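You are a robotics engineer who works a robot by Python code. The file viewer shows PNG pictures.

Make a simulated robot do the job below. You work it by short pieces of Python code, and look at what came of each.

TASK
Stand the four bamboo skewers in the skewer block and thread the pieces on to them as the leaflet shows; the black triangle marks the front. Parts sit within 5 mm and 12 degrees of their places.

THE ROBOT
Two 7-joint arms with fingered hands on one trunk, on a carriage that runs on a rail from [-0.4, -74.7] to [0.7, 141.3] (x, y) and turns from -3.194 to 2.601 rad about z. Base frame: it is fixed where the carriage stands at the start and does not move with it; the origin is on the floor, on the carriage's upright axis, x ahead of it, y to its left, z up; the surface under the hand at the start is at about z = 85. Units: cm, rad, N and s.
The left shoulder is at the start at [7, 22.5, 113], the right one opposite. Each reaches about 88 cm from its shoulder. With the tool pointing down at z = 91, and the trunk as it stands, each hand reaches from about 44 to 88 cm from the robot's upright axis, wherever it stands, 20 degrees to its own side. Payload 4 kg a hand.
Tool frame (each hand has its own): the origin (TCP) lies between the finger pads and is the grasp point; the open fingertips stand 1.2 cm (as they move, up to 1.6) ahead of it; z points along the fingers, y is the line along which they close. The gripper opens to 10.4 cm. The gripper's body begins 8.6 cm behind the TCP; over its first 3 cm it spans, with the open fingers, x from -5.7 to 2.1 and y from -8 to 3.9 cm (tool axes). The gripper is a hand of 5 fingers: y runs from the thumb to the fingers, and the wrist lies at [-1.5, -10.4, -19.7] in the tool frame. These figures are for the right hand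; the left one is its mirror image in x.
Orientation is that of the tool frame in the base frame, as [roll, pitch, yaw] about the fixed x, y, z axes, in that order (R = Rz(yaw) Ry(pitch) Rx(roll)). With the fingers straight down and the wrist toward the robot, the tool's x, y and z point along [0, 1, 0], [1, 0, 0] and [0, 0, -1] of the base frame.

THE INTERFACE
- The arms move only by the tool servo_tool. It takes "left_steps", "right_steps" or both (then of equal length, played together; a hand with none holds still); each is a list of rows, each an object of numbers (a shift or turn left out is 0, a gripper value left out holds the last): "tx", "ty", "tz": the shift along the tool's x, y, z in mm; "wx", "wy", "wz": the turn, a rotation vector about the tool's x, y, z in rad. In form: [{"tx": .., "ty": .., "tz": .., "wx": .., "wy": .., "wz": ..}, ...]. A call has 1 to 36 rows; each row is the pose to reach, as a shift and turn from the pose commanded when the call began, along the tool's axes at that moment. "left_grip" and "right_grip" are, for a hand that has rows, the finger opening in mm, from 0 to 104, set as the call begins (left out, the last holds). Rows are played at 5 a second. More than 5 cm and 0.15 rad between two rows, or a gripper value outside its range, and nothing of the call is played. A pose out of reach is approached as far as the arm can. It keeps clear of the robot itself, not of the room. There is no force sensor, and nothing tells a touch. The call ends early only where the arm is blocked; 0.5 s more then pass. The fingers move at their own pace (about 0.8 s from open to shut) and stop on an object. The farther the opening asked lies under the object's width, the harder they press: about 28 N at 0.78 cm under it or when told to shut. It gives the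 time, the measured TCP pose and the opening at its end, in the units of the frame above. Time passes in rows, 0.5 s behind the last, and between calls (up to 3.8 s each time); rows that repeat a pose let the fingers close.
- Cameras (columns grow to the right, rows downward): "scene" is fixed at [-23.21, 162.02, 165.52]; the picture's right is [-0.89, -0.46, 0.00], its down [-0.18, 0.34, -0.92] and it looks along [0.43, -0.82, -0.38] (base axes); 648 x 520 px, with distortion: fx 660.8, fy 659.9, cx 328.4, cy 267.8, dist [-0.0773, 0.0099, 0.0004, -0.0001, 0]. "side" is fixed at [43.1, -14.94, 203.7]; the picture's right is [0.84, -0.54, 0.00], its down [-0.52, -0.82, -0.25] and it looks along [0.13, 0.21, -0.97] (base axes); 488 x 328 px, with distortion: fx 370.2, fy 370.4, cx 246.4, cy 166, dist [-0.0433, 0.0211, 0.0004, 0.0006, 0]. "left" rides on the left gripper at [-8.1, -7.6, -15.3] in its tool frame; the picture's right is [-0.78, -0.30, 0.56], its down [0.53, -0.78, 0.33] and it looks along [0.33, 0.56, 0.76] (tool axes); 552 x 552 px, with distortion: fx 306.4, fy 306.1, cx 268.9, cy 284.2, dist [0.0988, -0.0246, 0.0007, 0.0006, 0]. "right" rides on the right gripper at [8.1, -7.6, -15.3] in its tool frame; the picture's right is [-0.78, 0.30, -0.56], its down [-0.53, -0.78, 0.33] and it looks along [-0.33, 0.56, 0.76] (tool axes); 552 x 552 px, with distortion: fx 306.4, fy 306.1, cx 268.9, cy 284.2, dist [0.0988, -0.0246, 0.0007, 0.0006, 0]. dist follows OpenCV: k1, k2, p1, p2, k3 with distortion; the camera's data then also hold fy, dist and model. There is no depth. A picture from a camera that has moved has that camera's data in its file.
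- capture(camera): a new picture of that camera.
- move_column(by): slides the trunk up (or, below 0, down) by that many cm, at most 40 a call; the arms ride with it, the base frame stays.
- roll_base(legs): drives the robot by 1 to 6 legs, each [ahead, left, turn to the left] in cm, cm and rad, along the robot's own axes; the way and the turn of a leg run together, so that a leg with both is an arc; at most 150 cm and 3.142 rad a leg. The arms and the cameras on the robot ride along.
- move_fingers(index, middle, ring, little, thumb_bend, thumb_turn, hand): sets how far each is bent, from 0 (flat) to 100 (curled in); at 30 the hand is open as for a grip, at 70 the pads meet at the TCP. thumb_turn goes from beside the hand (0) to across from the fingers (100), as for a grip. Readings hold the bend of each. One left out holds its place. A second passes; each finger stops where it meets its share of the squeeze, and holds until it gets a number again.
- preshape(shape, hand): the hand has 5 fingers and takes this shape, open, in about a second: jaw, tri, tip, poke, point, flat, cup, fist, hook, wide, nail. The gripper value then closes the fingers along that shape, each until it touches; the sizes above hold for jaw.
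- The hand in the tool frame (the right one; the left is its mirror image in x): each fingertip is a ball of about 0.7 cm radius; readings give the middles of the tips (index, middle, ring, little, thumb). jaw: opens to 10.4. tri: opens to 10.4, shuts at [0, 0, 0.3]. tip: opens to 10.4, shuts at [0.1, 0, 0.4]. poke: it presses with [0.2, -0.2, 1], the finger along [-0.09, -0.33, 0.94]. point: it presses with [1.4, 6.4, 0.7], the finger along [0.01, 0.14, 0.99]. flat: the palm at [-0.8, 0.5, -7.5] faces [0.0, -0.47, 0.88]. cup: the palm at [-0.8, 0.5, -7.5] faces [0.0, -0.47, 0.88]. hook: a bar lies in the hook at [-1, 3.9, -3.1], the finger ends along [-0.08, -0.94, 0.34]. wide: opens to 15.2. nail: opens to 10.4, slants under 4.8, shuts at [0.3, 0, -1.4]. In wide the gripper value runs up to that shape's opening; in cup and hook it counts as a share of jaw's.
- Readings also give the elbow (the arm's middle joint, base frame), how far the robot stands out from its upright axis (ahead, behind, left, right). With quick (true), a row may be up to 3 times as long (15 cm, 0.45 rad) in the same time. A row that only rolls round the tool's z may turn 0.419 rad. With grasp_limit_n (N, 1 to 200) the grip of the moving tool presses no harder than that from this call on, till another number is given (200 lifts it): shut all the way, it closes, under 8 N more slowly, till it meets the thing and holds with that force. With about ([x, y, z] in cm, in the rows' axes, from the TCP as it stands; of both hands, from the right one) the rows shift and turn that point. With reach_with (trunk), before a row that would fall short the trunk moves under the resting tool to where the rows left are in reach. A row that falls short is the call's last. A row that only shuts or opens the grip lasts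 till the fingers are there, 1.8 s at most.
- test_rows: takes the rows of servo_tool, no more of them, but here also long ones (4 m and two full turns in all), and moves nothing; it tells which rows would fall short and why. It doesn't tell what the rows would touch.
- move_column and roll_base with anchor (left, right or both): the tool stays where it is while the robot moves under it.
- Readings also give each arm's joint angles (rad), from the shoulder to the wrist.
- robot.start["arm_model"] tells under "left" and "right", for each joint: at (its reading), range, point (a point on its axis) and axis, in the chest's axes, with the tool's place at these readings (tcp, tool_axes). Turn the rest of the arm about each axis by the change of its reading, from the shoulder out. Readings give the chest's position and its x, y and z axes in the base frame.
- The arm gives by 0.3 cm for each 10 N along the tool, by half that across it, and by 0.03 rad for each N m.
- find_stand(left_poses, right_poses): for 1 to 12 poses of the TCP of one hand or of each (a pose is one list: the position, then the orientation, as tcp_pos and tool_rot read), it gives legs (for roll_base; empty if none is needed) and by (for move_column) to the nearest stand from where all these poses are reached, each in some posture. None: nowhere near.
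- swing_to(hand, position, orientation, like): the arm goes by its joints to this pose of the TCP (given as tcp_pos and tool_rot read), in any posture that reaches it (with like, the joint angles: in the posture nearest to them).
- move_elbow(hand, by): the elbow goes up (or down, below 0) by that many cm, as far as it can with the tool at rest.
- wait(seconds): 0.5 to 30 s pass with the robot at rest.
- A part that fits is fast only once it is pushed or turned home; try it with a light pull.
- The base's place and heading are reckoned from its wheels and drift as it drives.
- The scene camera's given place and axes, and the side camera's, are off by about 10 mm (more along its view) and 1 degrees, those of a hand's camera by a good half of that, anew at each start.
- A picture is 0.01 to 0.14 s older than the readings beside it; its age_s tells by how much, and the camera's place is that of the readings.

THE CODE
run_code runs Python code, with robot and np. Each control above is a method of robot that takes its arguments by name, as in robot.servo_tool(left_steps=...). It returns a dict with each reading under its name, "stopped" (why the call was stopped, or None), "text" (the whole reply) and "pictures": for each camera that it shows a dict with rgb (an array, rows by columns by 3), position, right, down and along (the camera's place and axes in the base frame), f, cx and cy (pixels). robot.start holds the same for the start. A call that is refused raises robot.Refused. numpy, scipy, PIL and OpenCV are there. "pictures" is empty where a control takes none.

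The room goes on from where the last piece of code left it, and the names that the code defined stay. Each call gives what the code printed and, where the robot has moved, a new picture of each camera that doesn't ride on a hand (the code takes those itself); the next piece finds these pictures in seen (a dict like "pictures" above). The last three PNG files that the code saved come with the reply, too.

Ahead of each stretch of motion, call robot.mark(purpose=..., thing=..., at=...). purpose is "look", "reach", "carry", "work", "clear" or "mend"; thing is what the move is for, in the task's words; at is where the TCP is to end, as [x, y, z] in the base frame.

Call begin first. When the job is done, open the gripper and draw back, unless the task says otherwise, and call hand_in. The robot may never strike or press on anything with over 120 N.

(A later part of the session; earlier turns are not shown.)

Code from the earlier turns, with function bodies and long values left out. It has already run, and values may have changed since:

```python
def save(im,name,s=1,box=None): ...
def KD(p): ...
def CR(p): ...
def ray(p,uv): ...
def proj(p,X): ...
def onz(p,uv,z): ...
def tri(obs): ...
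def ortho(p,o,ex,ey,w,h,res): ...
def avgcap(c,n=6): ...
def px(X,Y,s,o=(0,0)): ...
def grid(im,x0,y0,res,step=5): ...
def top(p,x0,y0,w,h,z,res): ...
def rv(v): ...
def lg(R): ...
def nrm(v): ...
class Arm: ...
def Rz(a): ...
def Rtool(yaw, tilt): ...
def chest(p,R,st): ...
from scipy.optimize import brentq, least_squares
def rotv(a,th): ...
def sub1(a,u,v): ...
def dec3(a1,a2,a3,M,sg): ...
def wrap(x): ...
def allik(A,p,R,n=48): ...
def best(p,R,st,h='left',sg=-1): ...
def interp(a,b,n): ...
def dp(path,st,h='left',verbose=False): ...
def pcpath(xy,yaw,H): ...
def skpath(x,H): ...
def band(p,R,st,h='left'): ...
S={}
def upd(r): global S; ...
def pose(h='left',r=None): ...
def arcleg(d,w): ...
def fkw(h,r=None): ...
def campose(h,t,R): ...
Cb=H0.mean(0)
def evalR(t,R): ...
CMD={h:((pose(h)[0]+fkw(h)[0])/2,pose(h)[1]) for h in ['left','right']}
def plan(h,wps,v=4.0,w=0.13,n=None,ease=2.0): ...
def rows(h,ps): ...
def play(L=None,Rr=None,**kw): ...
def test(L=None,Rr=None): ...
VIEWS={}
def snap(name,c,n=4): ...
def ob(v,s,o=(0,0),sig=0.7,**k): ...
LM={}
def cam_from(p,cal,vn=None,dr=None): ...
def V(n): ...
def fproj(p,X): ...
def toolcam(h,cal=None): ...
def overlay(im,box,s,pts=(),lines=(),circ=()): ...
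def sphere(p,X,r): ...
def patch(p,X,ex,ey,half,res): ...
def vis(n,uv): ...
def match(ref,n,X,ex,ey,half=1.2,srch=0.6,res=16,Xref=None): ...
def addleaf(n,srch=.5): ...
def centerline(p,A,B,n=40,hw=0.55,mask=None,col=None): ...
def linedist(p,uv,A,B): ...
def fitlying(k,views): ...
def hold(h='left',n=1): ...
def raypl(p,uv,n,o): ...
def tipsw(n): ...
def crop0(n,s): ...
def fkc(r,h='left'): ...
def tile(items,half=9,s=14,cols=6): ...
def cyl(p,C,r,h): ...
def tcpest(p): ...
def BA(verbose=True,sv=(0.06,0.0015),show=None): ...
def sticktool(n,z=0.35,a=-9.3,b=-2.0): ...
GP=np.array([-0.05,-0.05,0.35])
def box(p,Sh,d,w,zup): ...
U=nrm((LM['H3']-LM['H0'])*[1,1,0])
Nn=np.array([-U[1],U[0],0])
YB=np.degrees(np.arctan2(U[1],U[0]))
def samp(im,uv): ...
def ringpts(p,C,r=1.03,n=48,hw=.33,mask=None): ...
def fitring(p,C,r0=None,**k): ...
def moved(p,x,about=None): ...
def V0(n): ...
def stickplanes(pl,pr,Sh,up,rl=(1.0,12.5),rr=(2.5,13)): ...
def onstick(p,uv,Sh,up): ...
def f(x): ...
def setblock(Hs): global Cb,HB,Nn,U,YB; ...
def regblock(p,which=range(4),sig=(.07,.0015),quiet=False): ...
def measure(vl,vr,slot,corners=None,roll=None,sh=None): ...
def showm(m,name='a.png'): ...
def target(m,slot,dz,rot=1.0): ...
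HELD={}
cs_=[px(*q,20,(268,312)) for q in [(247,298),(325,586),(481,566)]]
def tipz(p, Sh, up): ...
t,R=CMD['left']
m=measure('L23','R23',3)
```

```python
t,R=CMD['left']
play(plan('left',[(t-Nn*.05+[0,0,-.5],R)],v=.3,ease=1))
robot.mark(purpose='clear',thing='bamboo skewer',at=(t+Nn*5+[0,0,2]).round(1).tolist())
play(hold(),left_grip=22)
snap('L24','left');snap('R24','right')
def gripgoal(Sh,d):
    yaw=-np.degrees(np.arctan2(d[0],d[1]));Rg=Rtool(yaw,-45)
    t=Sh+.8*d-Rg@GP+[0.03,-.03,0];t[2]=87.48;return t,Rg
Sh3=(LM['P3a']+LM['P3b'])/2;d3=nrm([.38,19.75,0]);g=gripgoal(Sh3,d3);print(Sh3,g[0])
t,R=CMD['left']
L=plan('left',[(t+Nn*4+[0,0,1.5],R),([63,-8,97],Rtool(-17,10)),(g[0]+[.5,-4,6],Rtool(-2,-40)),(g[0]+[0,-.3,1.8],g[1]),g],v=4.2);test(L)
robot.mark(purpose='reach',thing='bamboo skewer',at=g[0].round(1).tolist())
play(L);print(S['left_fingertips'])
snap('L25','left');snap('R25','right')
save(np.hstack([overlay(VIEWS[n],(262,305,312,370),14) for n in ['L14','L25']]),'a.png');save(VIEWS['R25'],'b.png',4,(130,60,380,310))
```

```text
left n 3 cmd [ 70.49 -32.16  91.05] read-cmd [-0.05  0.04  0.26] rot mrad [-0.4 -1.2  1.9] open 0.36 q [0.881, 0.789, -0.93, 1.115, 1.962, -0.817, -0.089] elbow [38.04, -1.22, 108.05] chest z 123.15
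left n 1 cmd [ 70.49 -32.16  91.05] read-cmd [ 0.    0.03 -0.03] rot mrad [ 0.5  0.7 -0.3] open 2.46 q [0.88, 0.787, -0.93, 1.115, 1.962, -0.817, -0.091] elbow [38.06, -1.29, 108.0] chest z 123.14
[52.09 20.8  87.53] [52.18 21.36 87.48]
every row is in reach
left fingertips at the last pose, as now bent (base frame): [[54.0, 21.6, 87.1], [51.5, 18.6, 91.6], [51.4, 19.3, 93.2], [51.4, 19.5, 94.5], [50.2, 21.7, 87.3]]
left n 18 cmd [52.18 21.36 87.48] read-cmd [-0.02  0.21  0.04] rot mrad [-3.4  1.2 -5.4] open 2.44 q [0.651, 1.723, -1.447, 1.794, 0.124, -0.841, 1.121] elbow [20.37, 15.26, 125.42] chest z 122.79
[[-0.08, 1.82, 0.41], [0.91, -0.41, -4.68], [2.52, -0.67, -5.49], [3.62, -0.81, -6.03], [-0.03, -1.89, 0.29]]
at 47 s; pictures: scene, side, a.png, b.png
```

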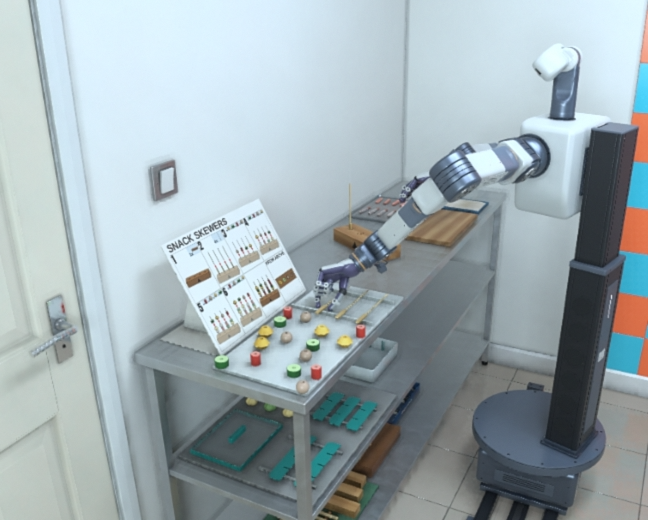

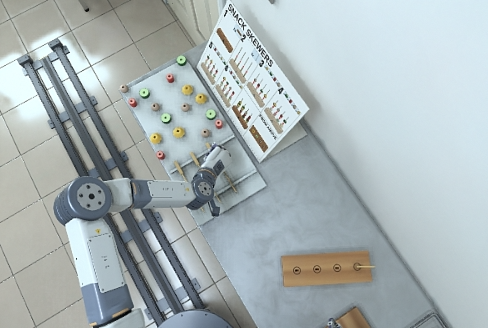

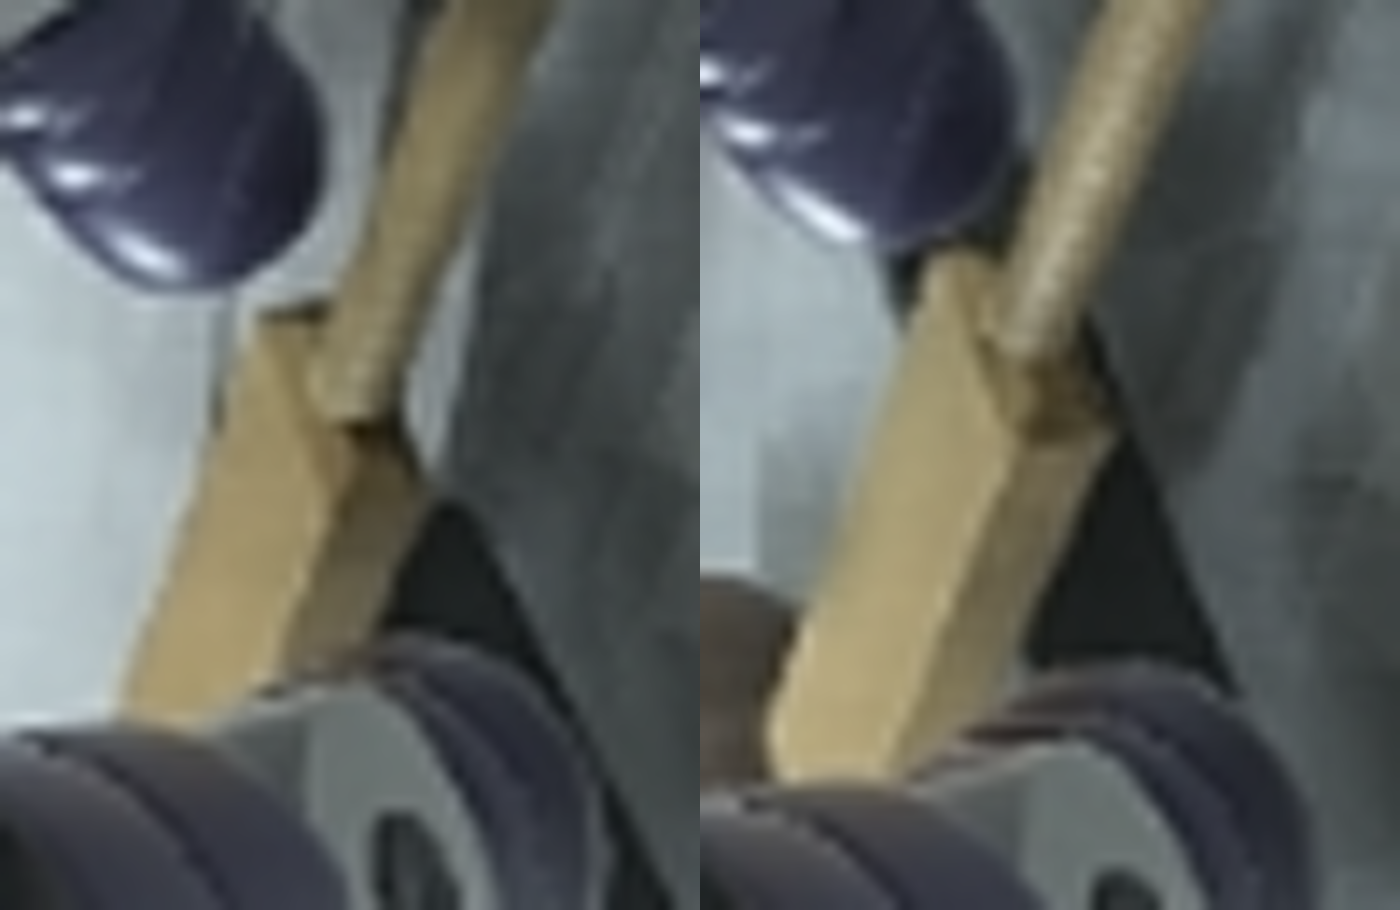

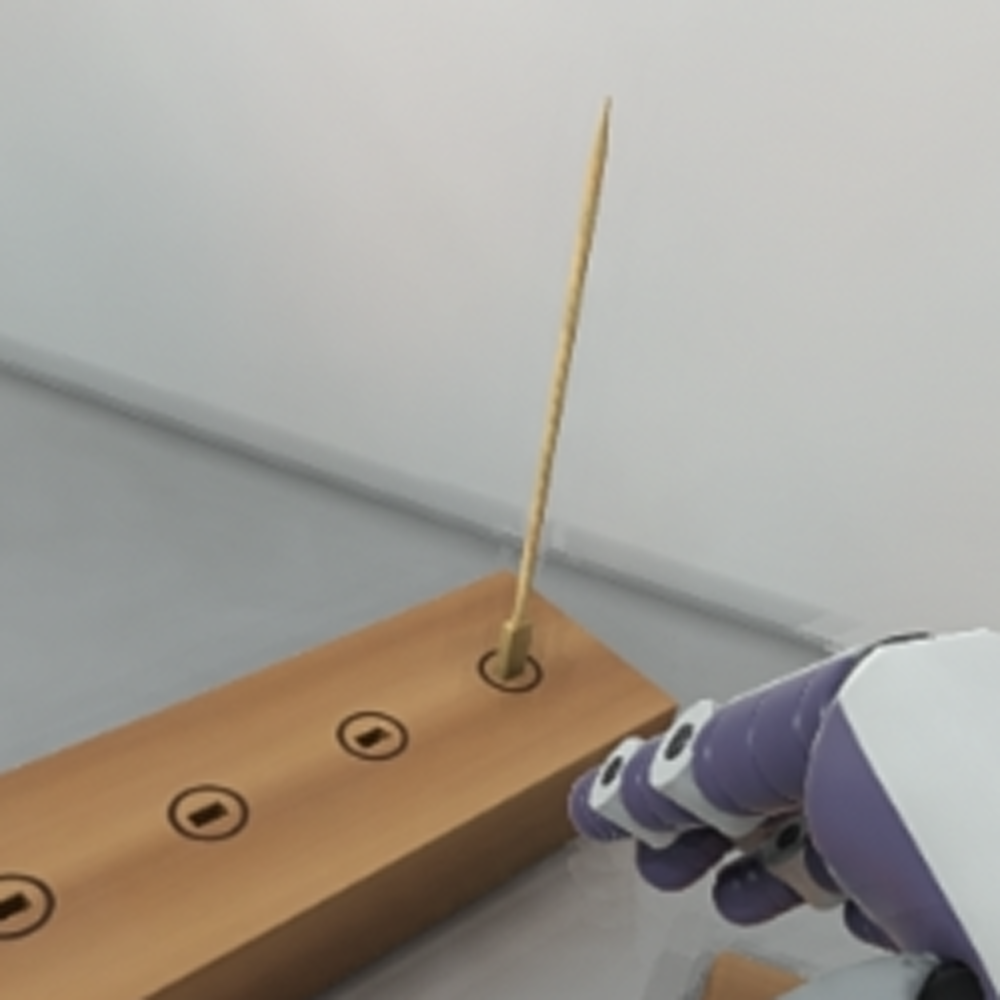

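```python
play(hold(),left_grip=0,grasp_limit_n=6);print(S['left_fingertips'])
snap('L26','left')
save(np.hstack([overlay(VIEWS[n],(262,305,312,370),14) for n in ['L15','L26']]),'a.png')
```

```text
left n 1 cmd [52.18 21.36 87.48] read-cmd [0.01 0.22 0.06] rot mrad [-4.4  1.2 -5.4] open 0.67 q [0.653, 1.723, -1.445, 1.794, 0.126, -0.841, 1.119] elbow [20.37, 15.26, 125.42] chest z 122.79
[[-0.13, 0.94, 0.41], [0.94, -0.46, -5.01], [2.49, -0.68, -5.79], [3.63, -0.83, -6.37], [-0.06, -1.22, 0.26]]
at 49 s; pictures: scene, side, a.png
```

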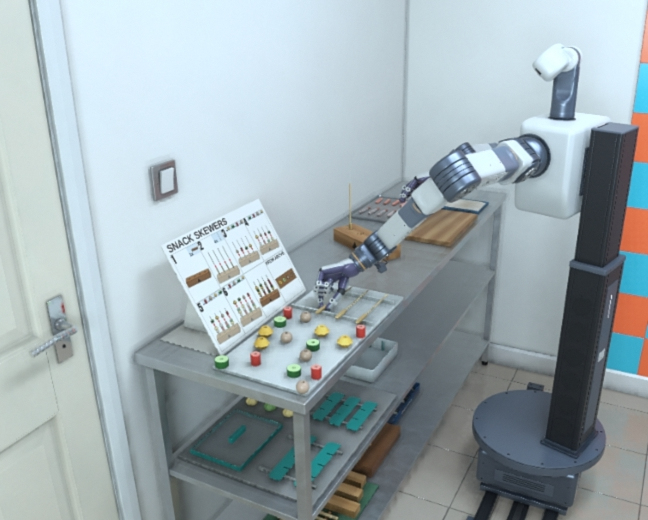

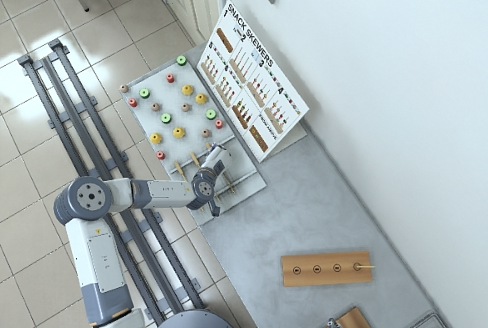

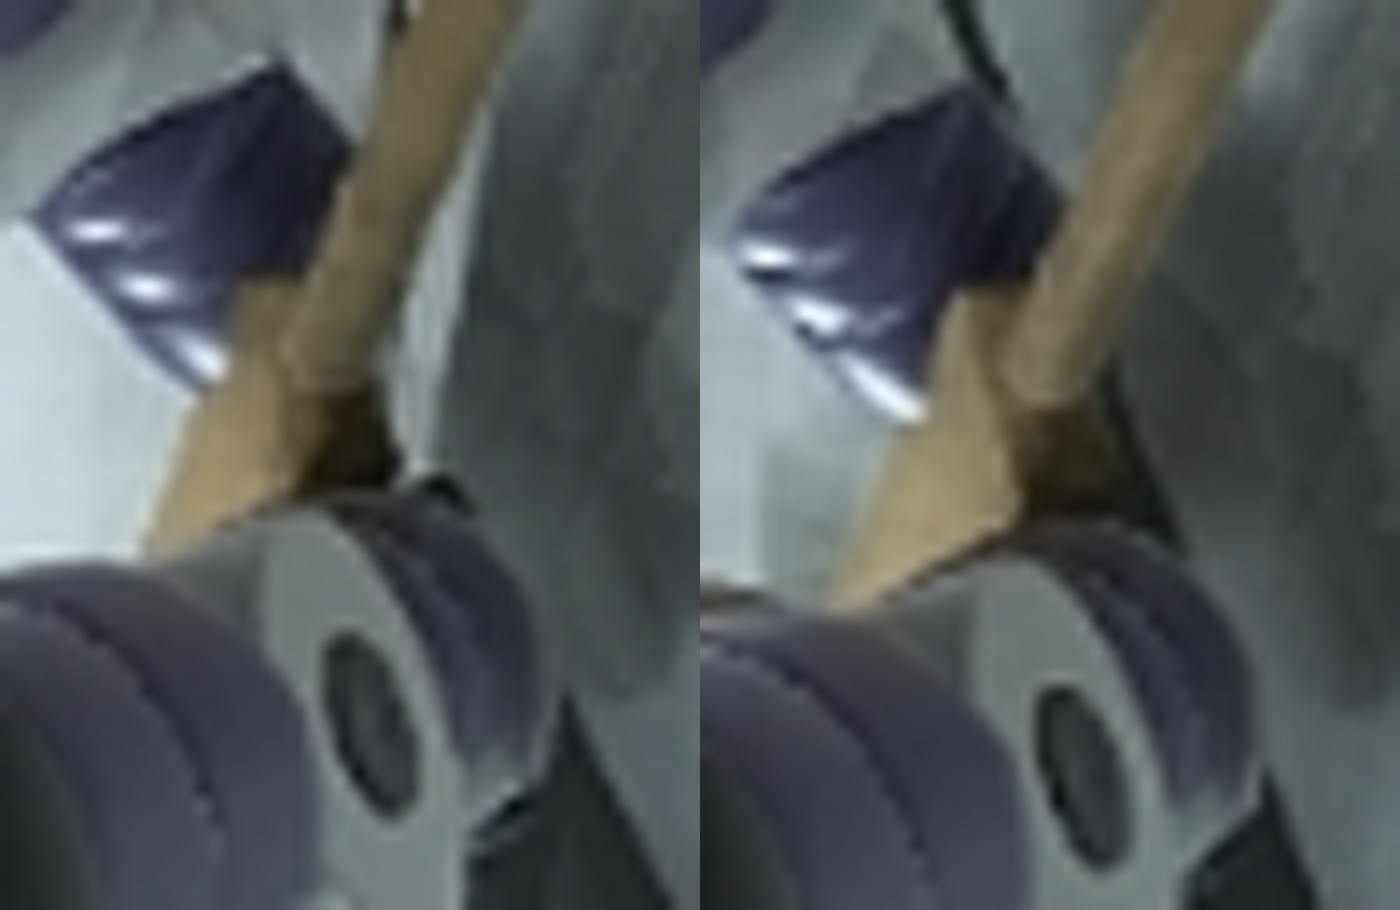

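```python
def carry(slot,mid):
    Ri=Rtool(YB+3,45);tg_=HB[slot]+[0,0,1.3+4.3]-Ri@GP
    t,R=CMD['left']
    robot.mark(purpose='carry',thing='bamboo skewer',at=(tg_-[0,0,4.3]).round(1).tolist())
    L=plan('left',[(t+[0,0,1.2],R),(t+[.5,-2,5.5],R),(mid,Rtool(-15,-3)),(tg_+Nn*4+[0,0,1.8],Rtool(YB+4,39)),(tg_,Ri)],ease=3);r=test(L)
    if 'every row is in reach' in r['text']: play(L);print(S['left_fingertips'])
carry(2,[58,0,98])
snap('L27','left');snap('R27','right');HELD.clear();m=measure('L27','R27',2,cs_);showm(m)
```

```text
every row is in reach
left fingertips at the last pose, as now bent (base frame): [[65.6, -29.8, 95.3], [66.4, -25.2, 98.4], [66.9, -23.5, 97.8], [67.4, -22.4, 97.5], [63.8, -28.8, 95.3]]
left n 21 cmd [ 65.06 -29.2   95.47] read-cmd [-0.11  0.05 -0.08] rot mrad [-5.8  0.8 -1.4] open 0.47 q [0.84, 1.016, -0.937, 1.445, 1.965, -0.785, 0.07] elbow [34.66, 5.06, 110.82] chest z 122.97
[[-0.19, 0.79, 0.4], [0.86, -0.23, -5.96], [2.5, -0.35, -6.58], [3.65, -0.5, -7.13], [-0.04, -1.26, 0.21]]
 reg {1: 48, 3: 5} [-0.04 -0.05 -0.13  0.07  0.47  0.87 -0.  ] rms 0.004
 reg {0: 48, 1: 48, 2: 42, 3: 35} [ 0.04  0.01 -0.01 -0.19 -0.22 -0.23 -0.01] rms 0.007
[(38, np.float64(0.04)), (40, np.float64(0.05))] roll -1.9 res 0.52 END off u,n,z [-0.4  -0.08  1.08] tilt u,n [ 2.24 -0.99] in tool [-0.51 -0.1  -0.03] [-0.72  0.04 -0.69]
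at 53 s; pictures: scene, side, a.png
```

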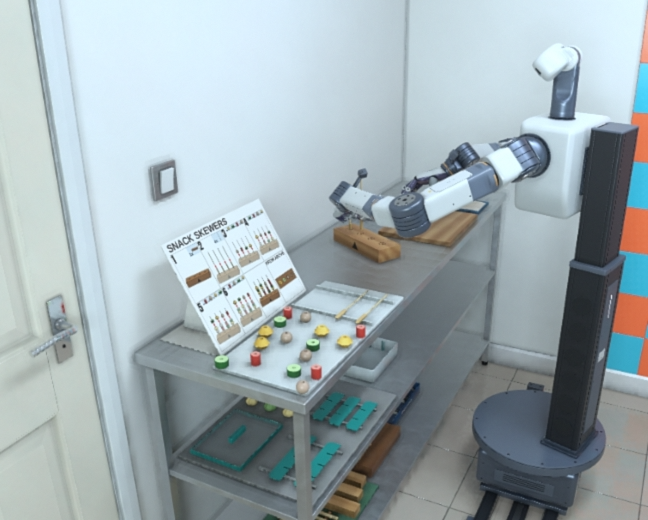

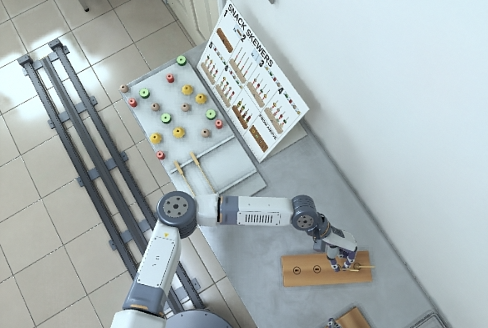

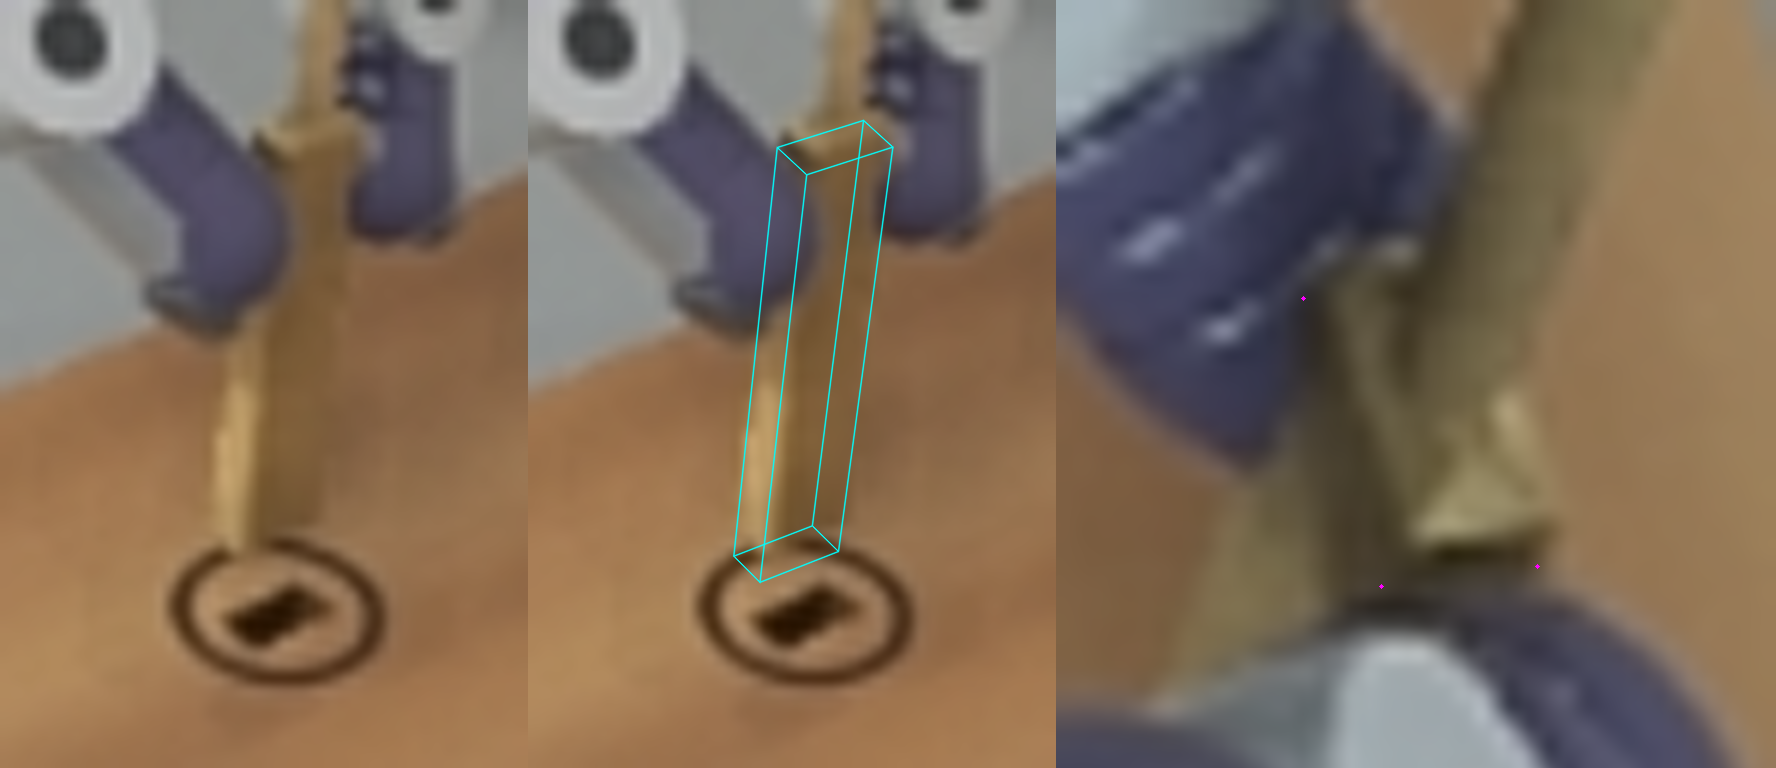

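```python
def regblock(p,which=range(4),sig=(.07,.0015),quiet=False):
    q=p
    for it in range(3):
        pts={i:ringpts(q,HB[i],r=1.025,hw=.42 if it==0 else .28) for i in which if nrm(HB[i]-q['position'])@q['along']>.55};pts={i:u for i,u in pts.items() if len(u)>=9}
        if not pts: print('no rings');return p
        def f(x):
            m=moved(p,x[:6]);return np.concatenate([(np.linalg.norm((onz(m,u,Cb[2])-HB[i])[:,:2],axis=1)-1.025-x[6])/.03 for i,u in pts.items()]+[x/np.r_[np.repeat(sig,3),.015]])
        r=least_squares(f,np.zeros(7),loss='soft_l1',x_scale=np.r_[np.repeat(sig,3),.015]);q=moved(p,r.x[:6])
    if not quiet: print(' reg',{i:len(u) for i,u in pts.items()},r.x*[1,1,1,1e3,1e3,1e3,1],'rms',(r.fun[:-7].std()*.03).round(3))
    return q
def C(*q): return [px(x-1056,y,20,(268,312)) for x,y in q]
m=measure('L27','R27',2,C((1326,266),(1412,552),(1566,530)))
play(plan('left',[target(m,2,.3)],v=.5,w=.03,ease=1))
snap('L28','left');snap('R28','right');m=measure('L28','R28',2);showm(m)
```

```text
reg {1: 48} [-0.04 -0.02  0.01 -0.05  0.09  0.1   0.  ] rms 0.003
 reg {0: 48, 1: 48, 2: 42, 3: 35} [ 0.04  0.01 -0.01 -0.19 -0.22 -0.23 -0.01] rms 0.007
[(38, np.float64(0.05)), (40, np.float64(0.05))] roll 0.5 res 0.44 END off u,n,z [-0.38 -0.08  1.38] tilt u,n [ 2.24 -1.  ] in tool [-0.65 -0.07 -0.13] [-0.72  0.04 -0.69]
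left n 3 cmd [ 65.33 -29.17  94.39] read-cmd [0.02 0.08 0.09] rot mrad [-0.6  0.6  4.9] open 0.47 q [0.794, 0.998, -0.902, 1.412, 2.012, -0.77, -0.024] elbow [34.12, 4.44, 110.35] chest z 122.97
 reg {1: 48} [ 0.02  0.01 -0.01  0.02 -0.03 -0.05  0.  ] rms 0.003
 reg {0: 48, 1: 48, 2: 38, 3: 35} [ 0.04  0.   -0.01 -0.22 -0.09 -0.31 -0.01] rms 0.007
[(36, np.float64(0.04)), (40, np.float64(0.07))] roll 0.5 res 0.48 END off u,n,z [0.06 0.2  0.4 ] tilt u,n [ 0.05 -0.21] in tool [-0.65 -0.08 -0.15] [-0.72  0.04 -0.69]
at 54 s; pictures: scene, side, a.png
```

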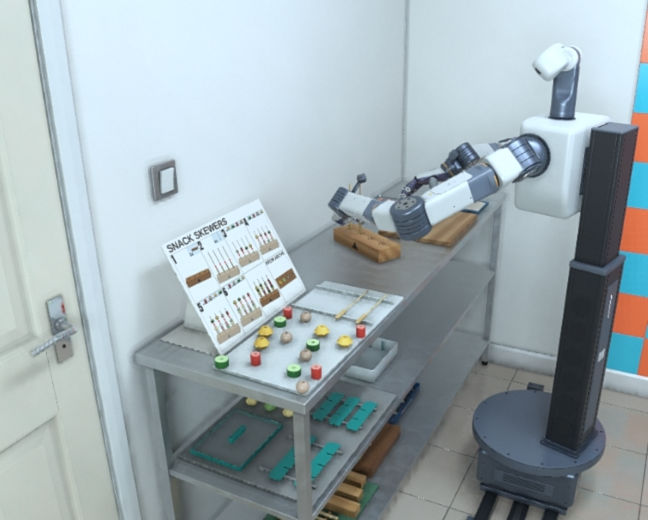

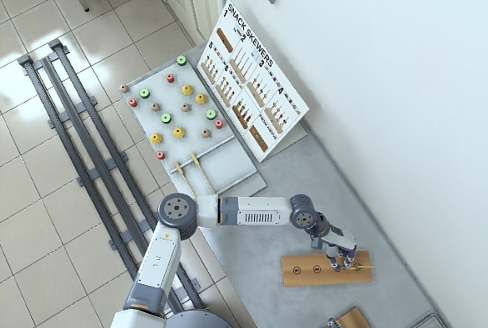

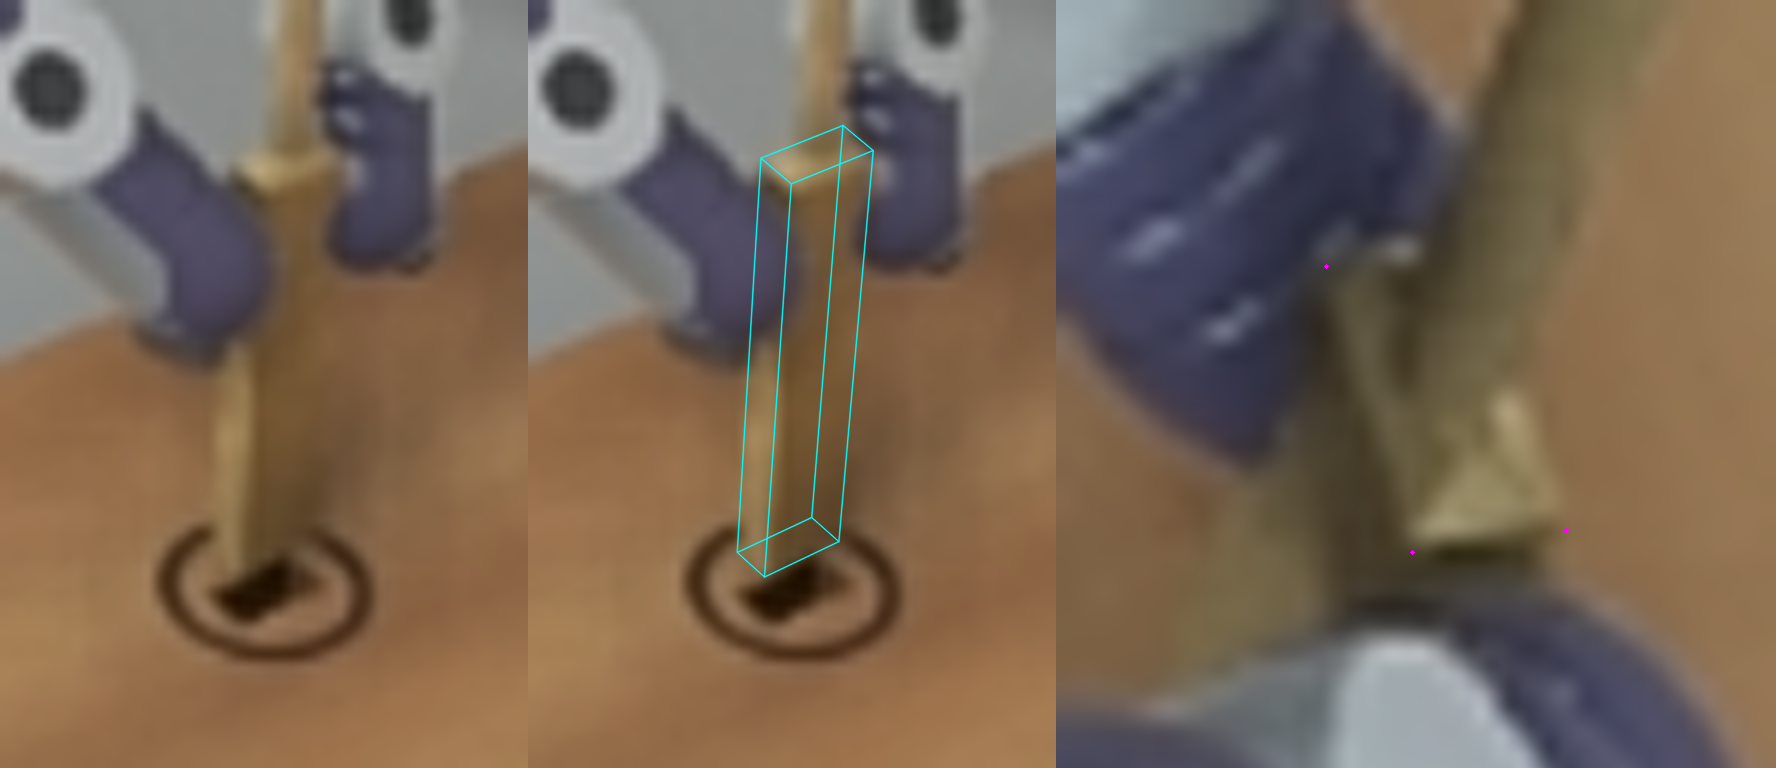

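```python
play([target(m,2,.17,0)])
snap('L29','left');snap('R29','right');m=measure('L29','R29',2);showm(m)
```

```text
left n 1 cmd [ 65.18 -29.32  94.17] read-cmd [-0.16  0.14  0.14] rot mrad [-0.6  0.6  4.9] open 0.47 q [0.789, 0.998, -0.904, 1.419, 2.011, -0.763, -0.023] elbow [34.21, 4.81, 110.11] chest z 122.97
 reg {1: 48} [ 0.02  0.03 -0.01  0.04 -0.09 -0.09  0.  ] rms 0.003
 reg {0: 48, 1: 48, 2: 36, 3: 33} [ 0.04  0.01 -0.01 -0.29 -0.18 -0.27 -0.01] rms 0.008
[(37, np.float64(0.04)), (40, np.float64(0.07))] roll 0.3 res 0.46 END off u,n,z [-0.09 -0.    0.2 ] tilt u,n [ 0.1  -0.19] in tool [-0.65 -0.07 -0.13] [-0.72  0.04 -0.69]
at 55 s; pictures: scene, side, a.png
```

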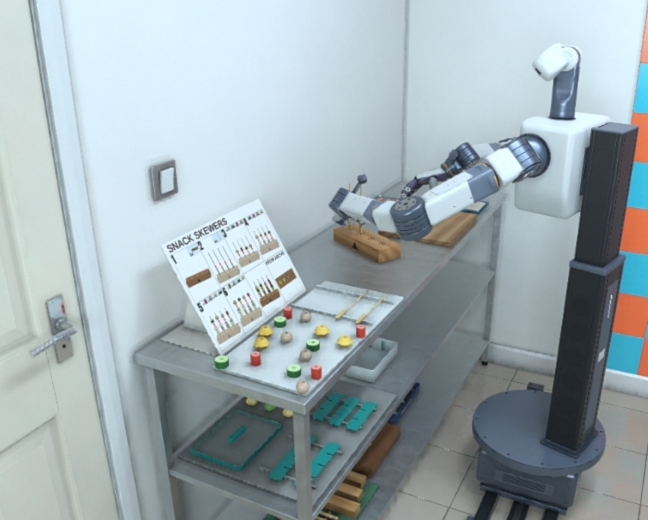

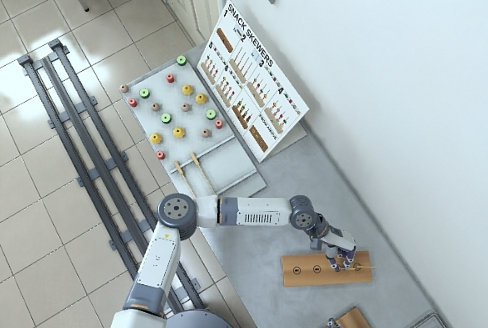

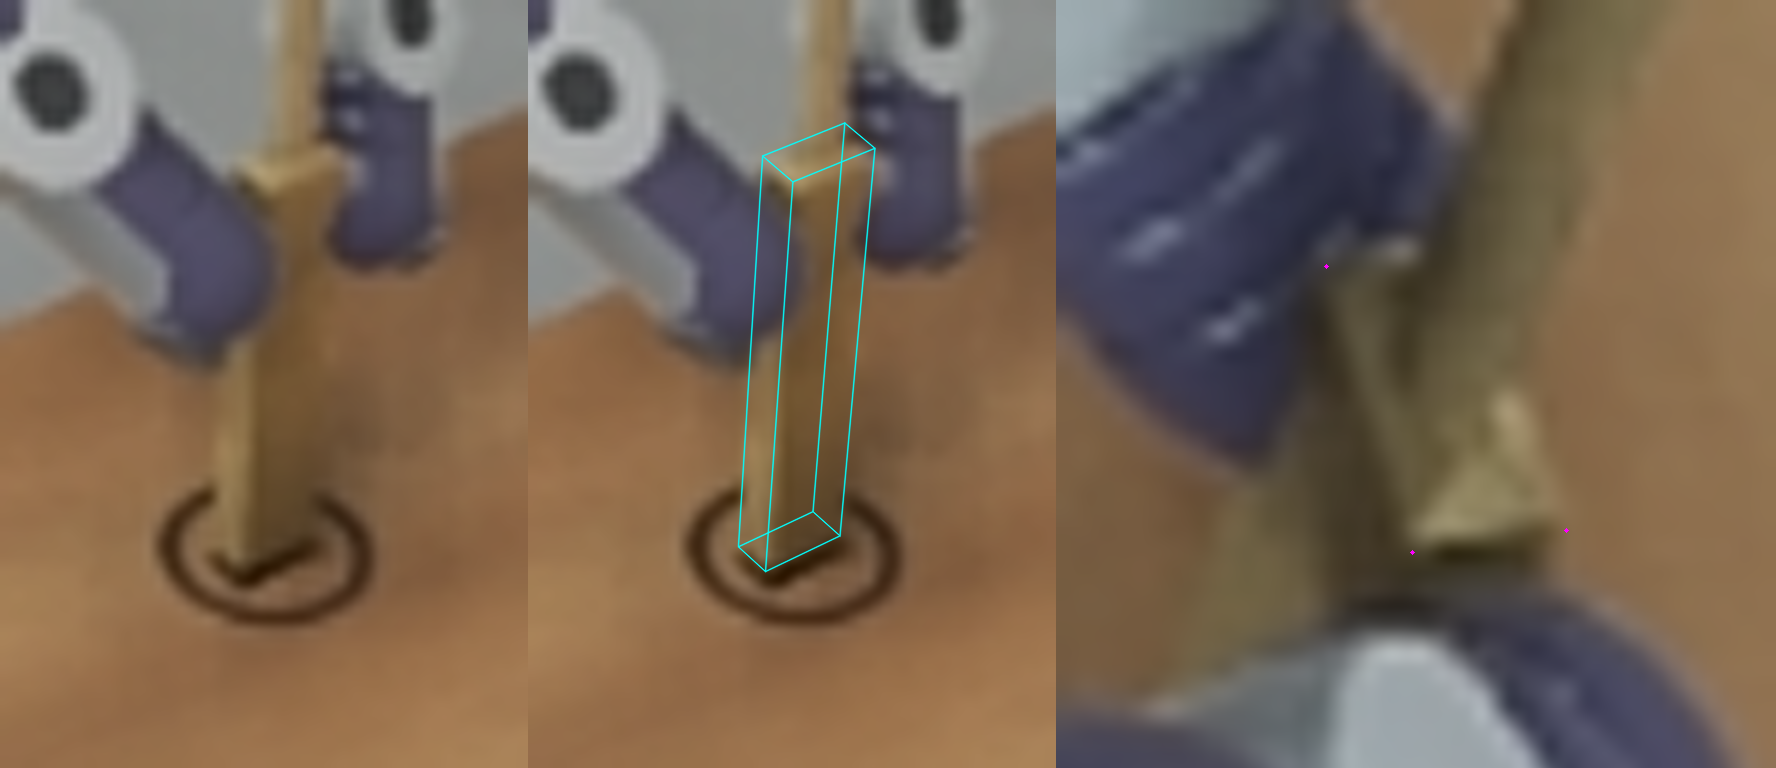

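```python
robot.mark(purpose='work',thing='bamboo skewer',at=(CMD['left'][0]-[0,0,3.3]).round(1).tolist())
t,R=CMD['left']
play([(t+U*.06+[0,0,-.03],R),(t+U*.06+[0,0,-.3],R),(t+U*.06+[0,0,-.6],R)])
snap('L30','left');snap('R30','right');m=measure('L30','R30',2);showm(m);print(fkc(S)[0]-CMD['left'][0],S['chest position'])
```

```text
left n 3 cmd [ 65.23 -29.35  93.57] read-cmd [-0.06  0.13  0.02] rot mrad [-0.6  0.6  2.9] open 0.47 q [0.778, 0.99, -0.902, 1.405, 2.012, -0.761, -0.038] elbow [34.26, 4.7, 109.25] chest z 122.97
 reg {1: 48} [ 0.05 -0.05  0.01 -0.06 -0.05  0.05 -0.  ] rms 0.003
 reg {0: 48, 1: 48, 2: 36, 3: 32} [ 0.04  0.01 -0.01 -0.2  -0.17 -0.14 -0.01] rms 0.007
[(35, np.float64(0.03)), (40, np.float64(0.07))] roll 0.2 res 0.43 END off u,n,z [-0.02 -0.01 -0.49] tilt u,n [ 0.13 -0.36] in tool [-0.66 -0.09 -0.17] [-0.72  0.04 -0.69]
[-0.08  0.2   0.07] [-0.18, -37.72, 122.97]
at 56 s; pictures: scene, side, a.png
```

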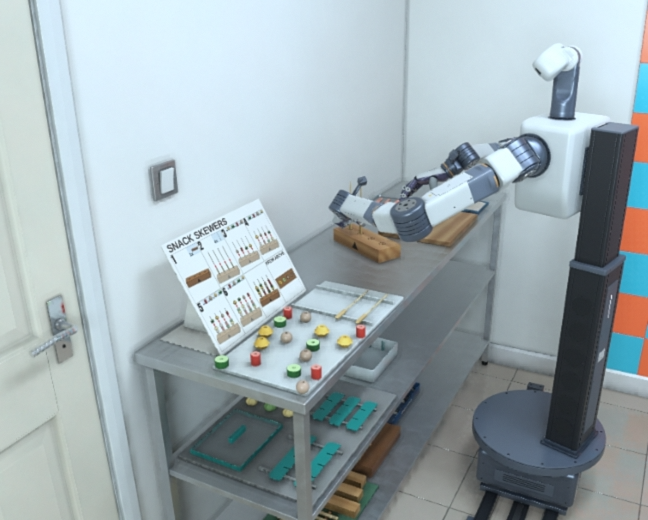

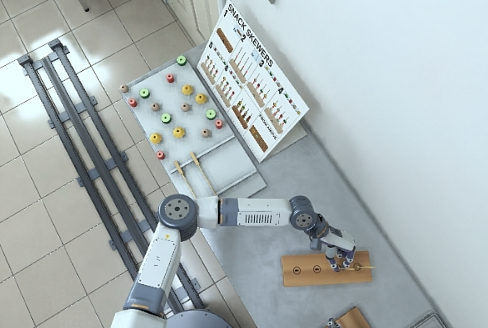

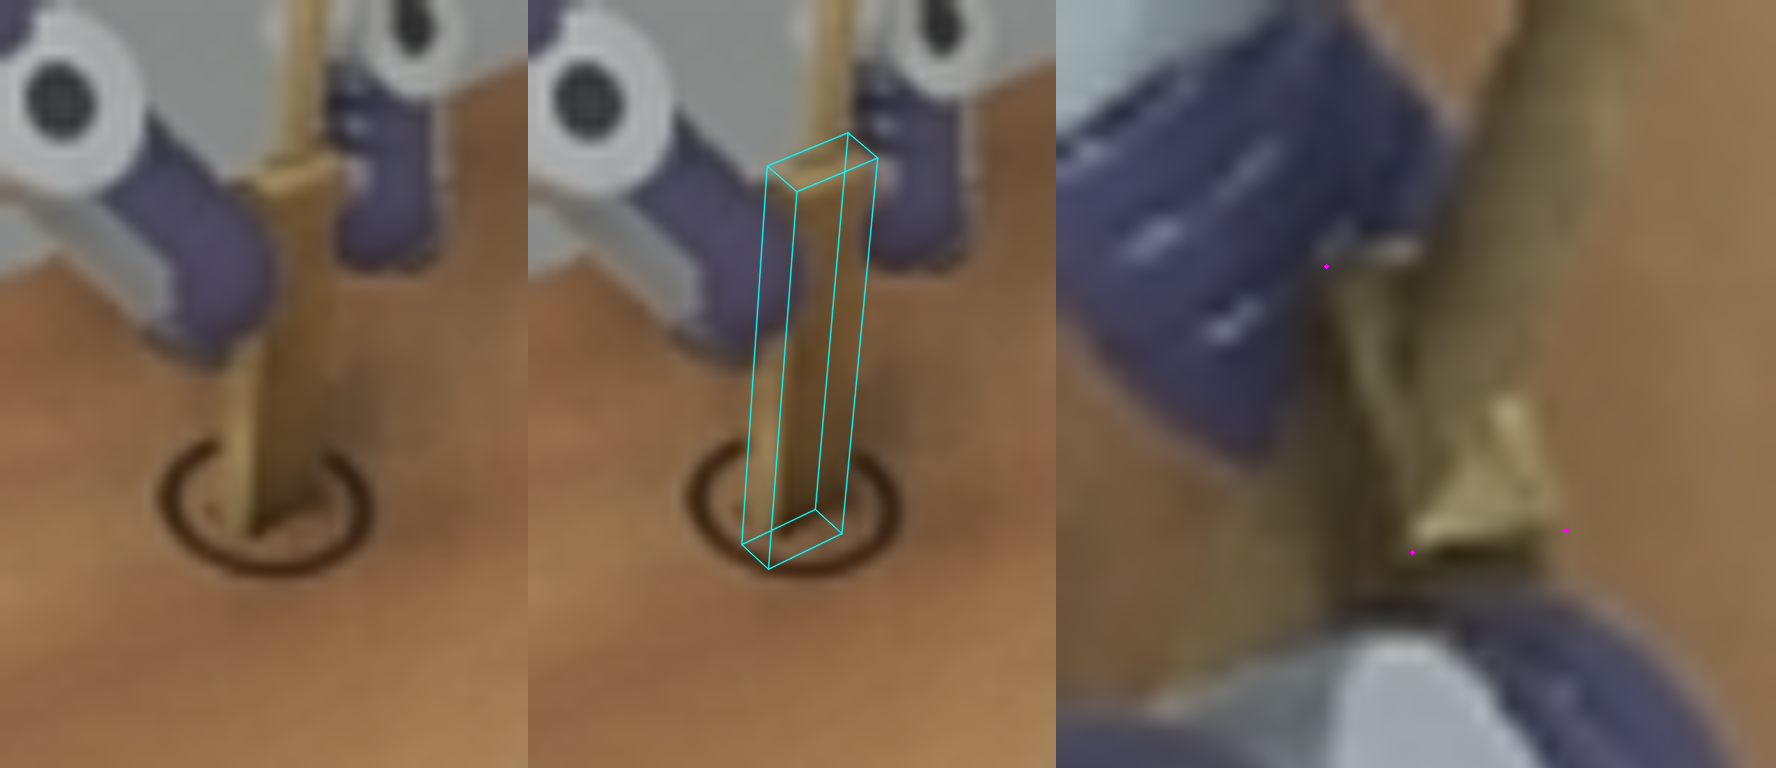

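```python
t,R=CMD['left']
play(plan('left',[(t+[0,0,-2.8],R)],v=.7,ease=1.5))
snap('L31','left');snap('R31','right');m=measure('L31','R31',2);showm(m);print(fkc(S)[0]-CMD['left'][0],S['chest position'],'tip',tipz(m['pr'],m['Sh'],m['up'])+m['Sh'][2])
A,B=fitlying(2,['L2','R0','L25','L12'])
print(onz(V('L2'),[px(700,1064,2),px(711,1095,2)],87.53))
for n in ['E1','E2','E3','T2','T3']: print(n,LM[n])
ps=snap('si31','side',8);p=V('si31')
save(top(p,56,30,28,20,87.35,40),'b.png')
for x in (40.1,46.1):
    c=centerline(p,np.array([x+.1,20,87.33]),np.array([x-.2,7.5,87.33]),hw=.9);Q=onz(p,c[:,:2],87.33);k=np.polyfit(Q[:,1],Q[:,0],1);print(x,len(c),k[0],np.polyval(k,20.9))
```

```text
left n 5 cmd [ 65.23 -29.35  90.77] read-cmd [-0.09  0.25  0.23] rot mrad [-2.1 -0.1  4.4] open 0.51 q [0.749, 0.96, -0.911, 1.354, 2.047, -0.738, -0.115] elbow [34.27, 4.2, 108.8] chest z 123.06
 reg {1: 48, 3: 16} [ 0.02 -0.12 -0.15  0.15  0.35  0.01 -0.  ] rms 0.004
 reg {0: 48, 1: 48, 3: 35} [ 0.03  0.01 -0.01 -0.12  0.1   0.18 -0.01] rms 0.007
[(30, np.float64(0.04)), (40, np.float64(0.06))] roll -0.0 res 0.35 END off u,n,z [-0.01  0.01 -3.14] tilt u,n [ 0.3  -0.76] in tool [-0.67 -0.09 -0.16] [-0.73  0.04 -0.68]
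[0.08 0.17 0.31] [-0.31, -37.71, 123.06] tip 106.19446111822711
2 [46.19 25.83 87.47] [45.82  6.02 87.46] {'L2': (39, np.float64(0.04), np.float64(0.38)), 'R0': (8, np.float64(-0.08), np.float64(0.5)), 'L25': (28, np.float64(-0.0), np.float64(0.34))}
[[46.55 20.73 87.53]
 [45.64 20.73 87.53]]
E1 [40.24 25.85 87.1 ]
E2 [46.17 25.83 87.1 ]
E3 [52.33 25.59 87.1 ]
T2 [45.83  6.02 87.49]
T3 [51.76  5.86 87.49]
40.1 19 0.02102899784578724 40.063685870501246
46.1 35 0.020269829777042777 46.06664217845297
at 57 s; pictures: scene, side, a.png, b.png
```

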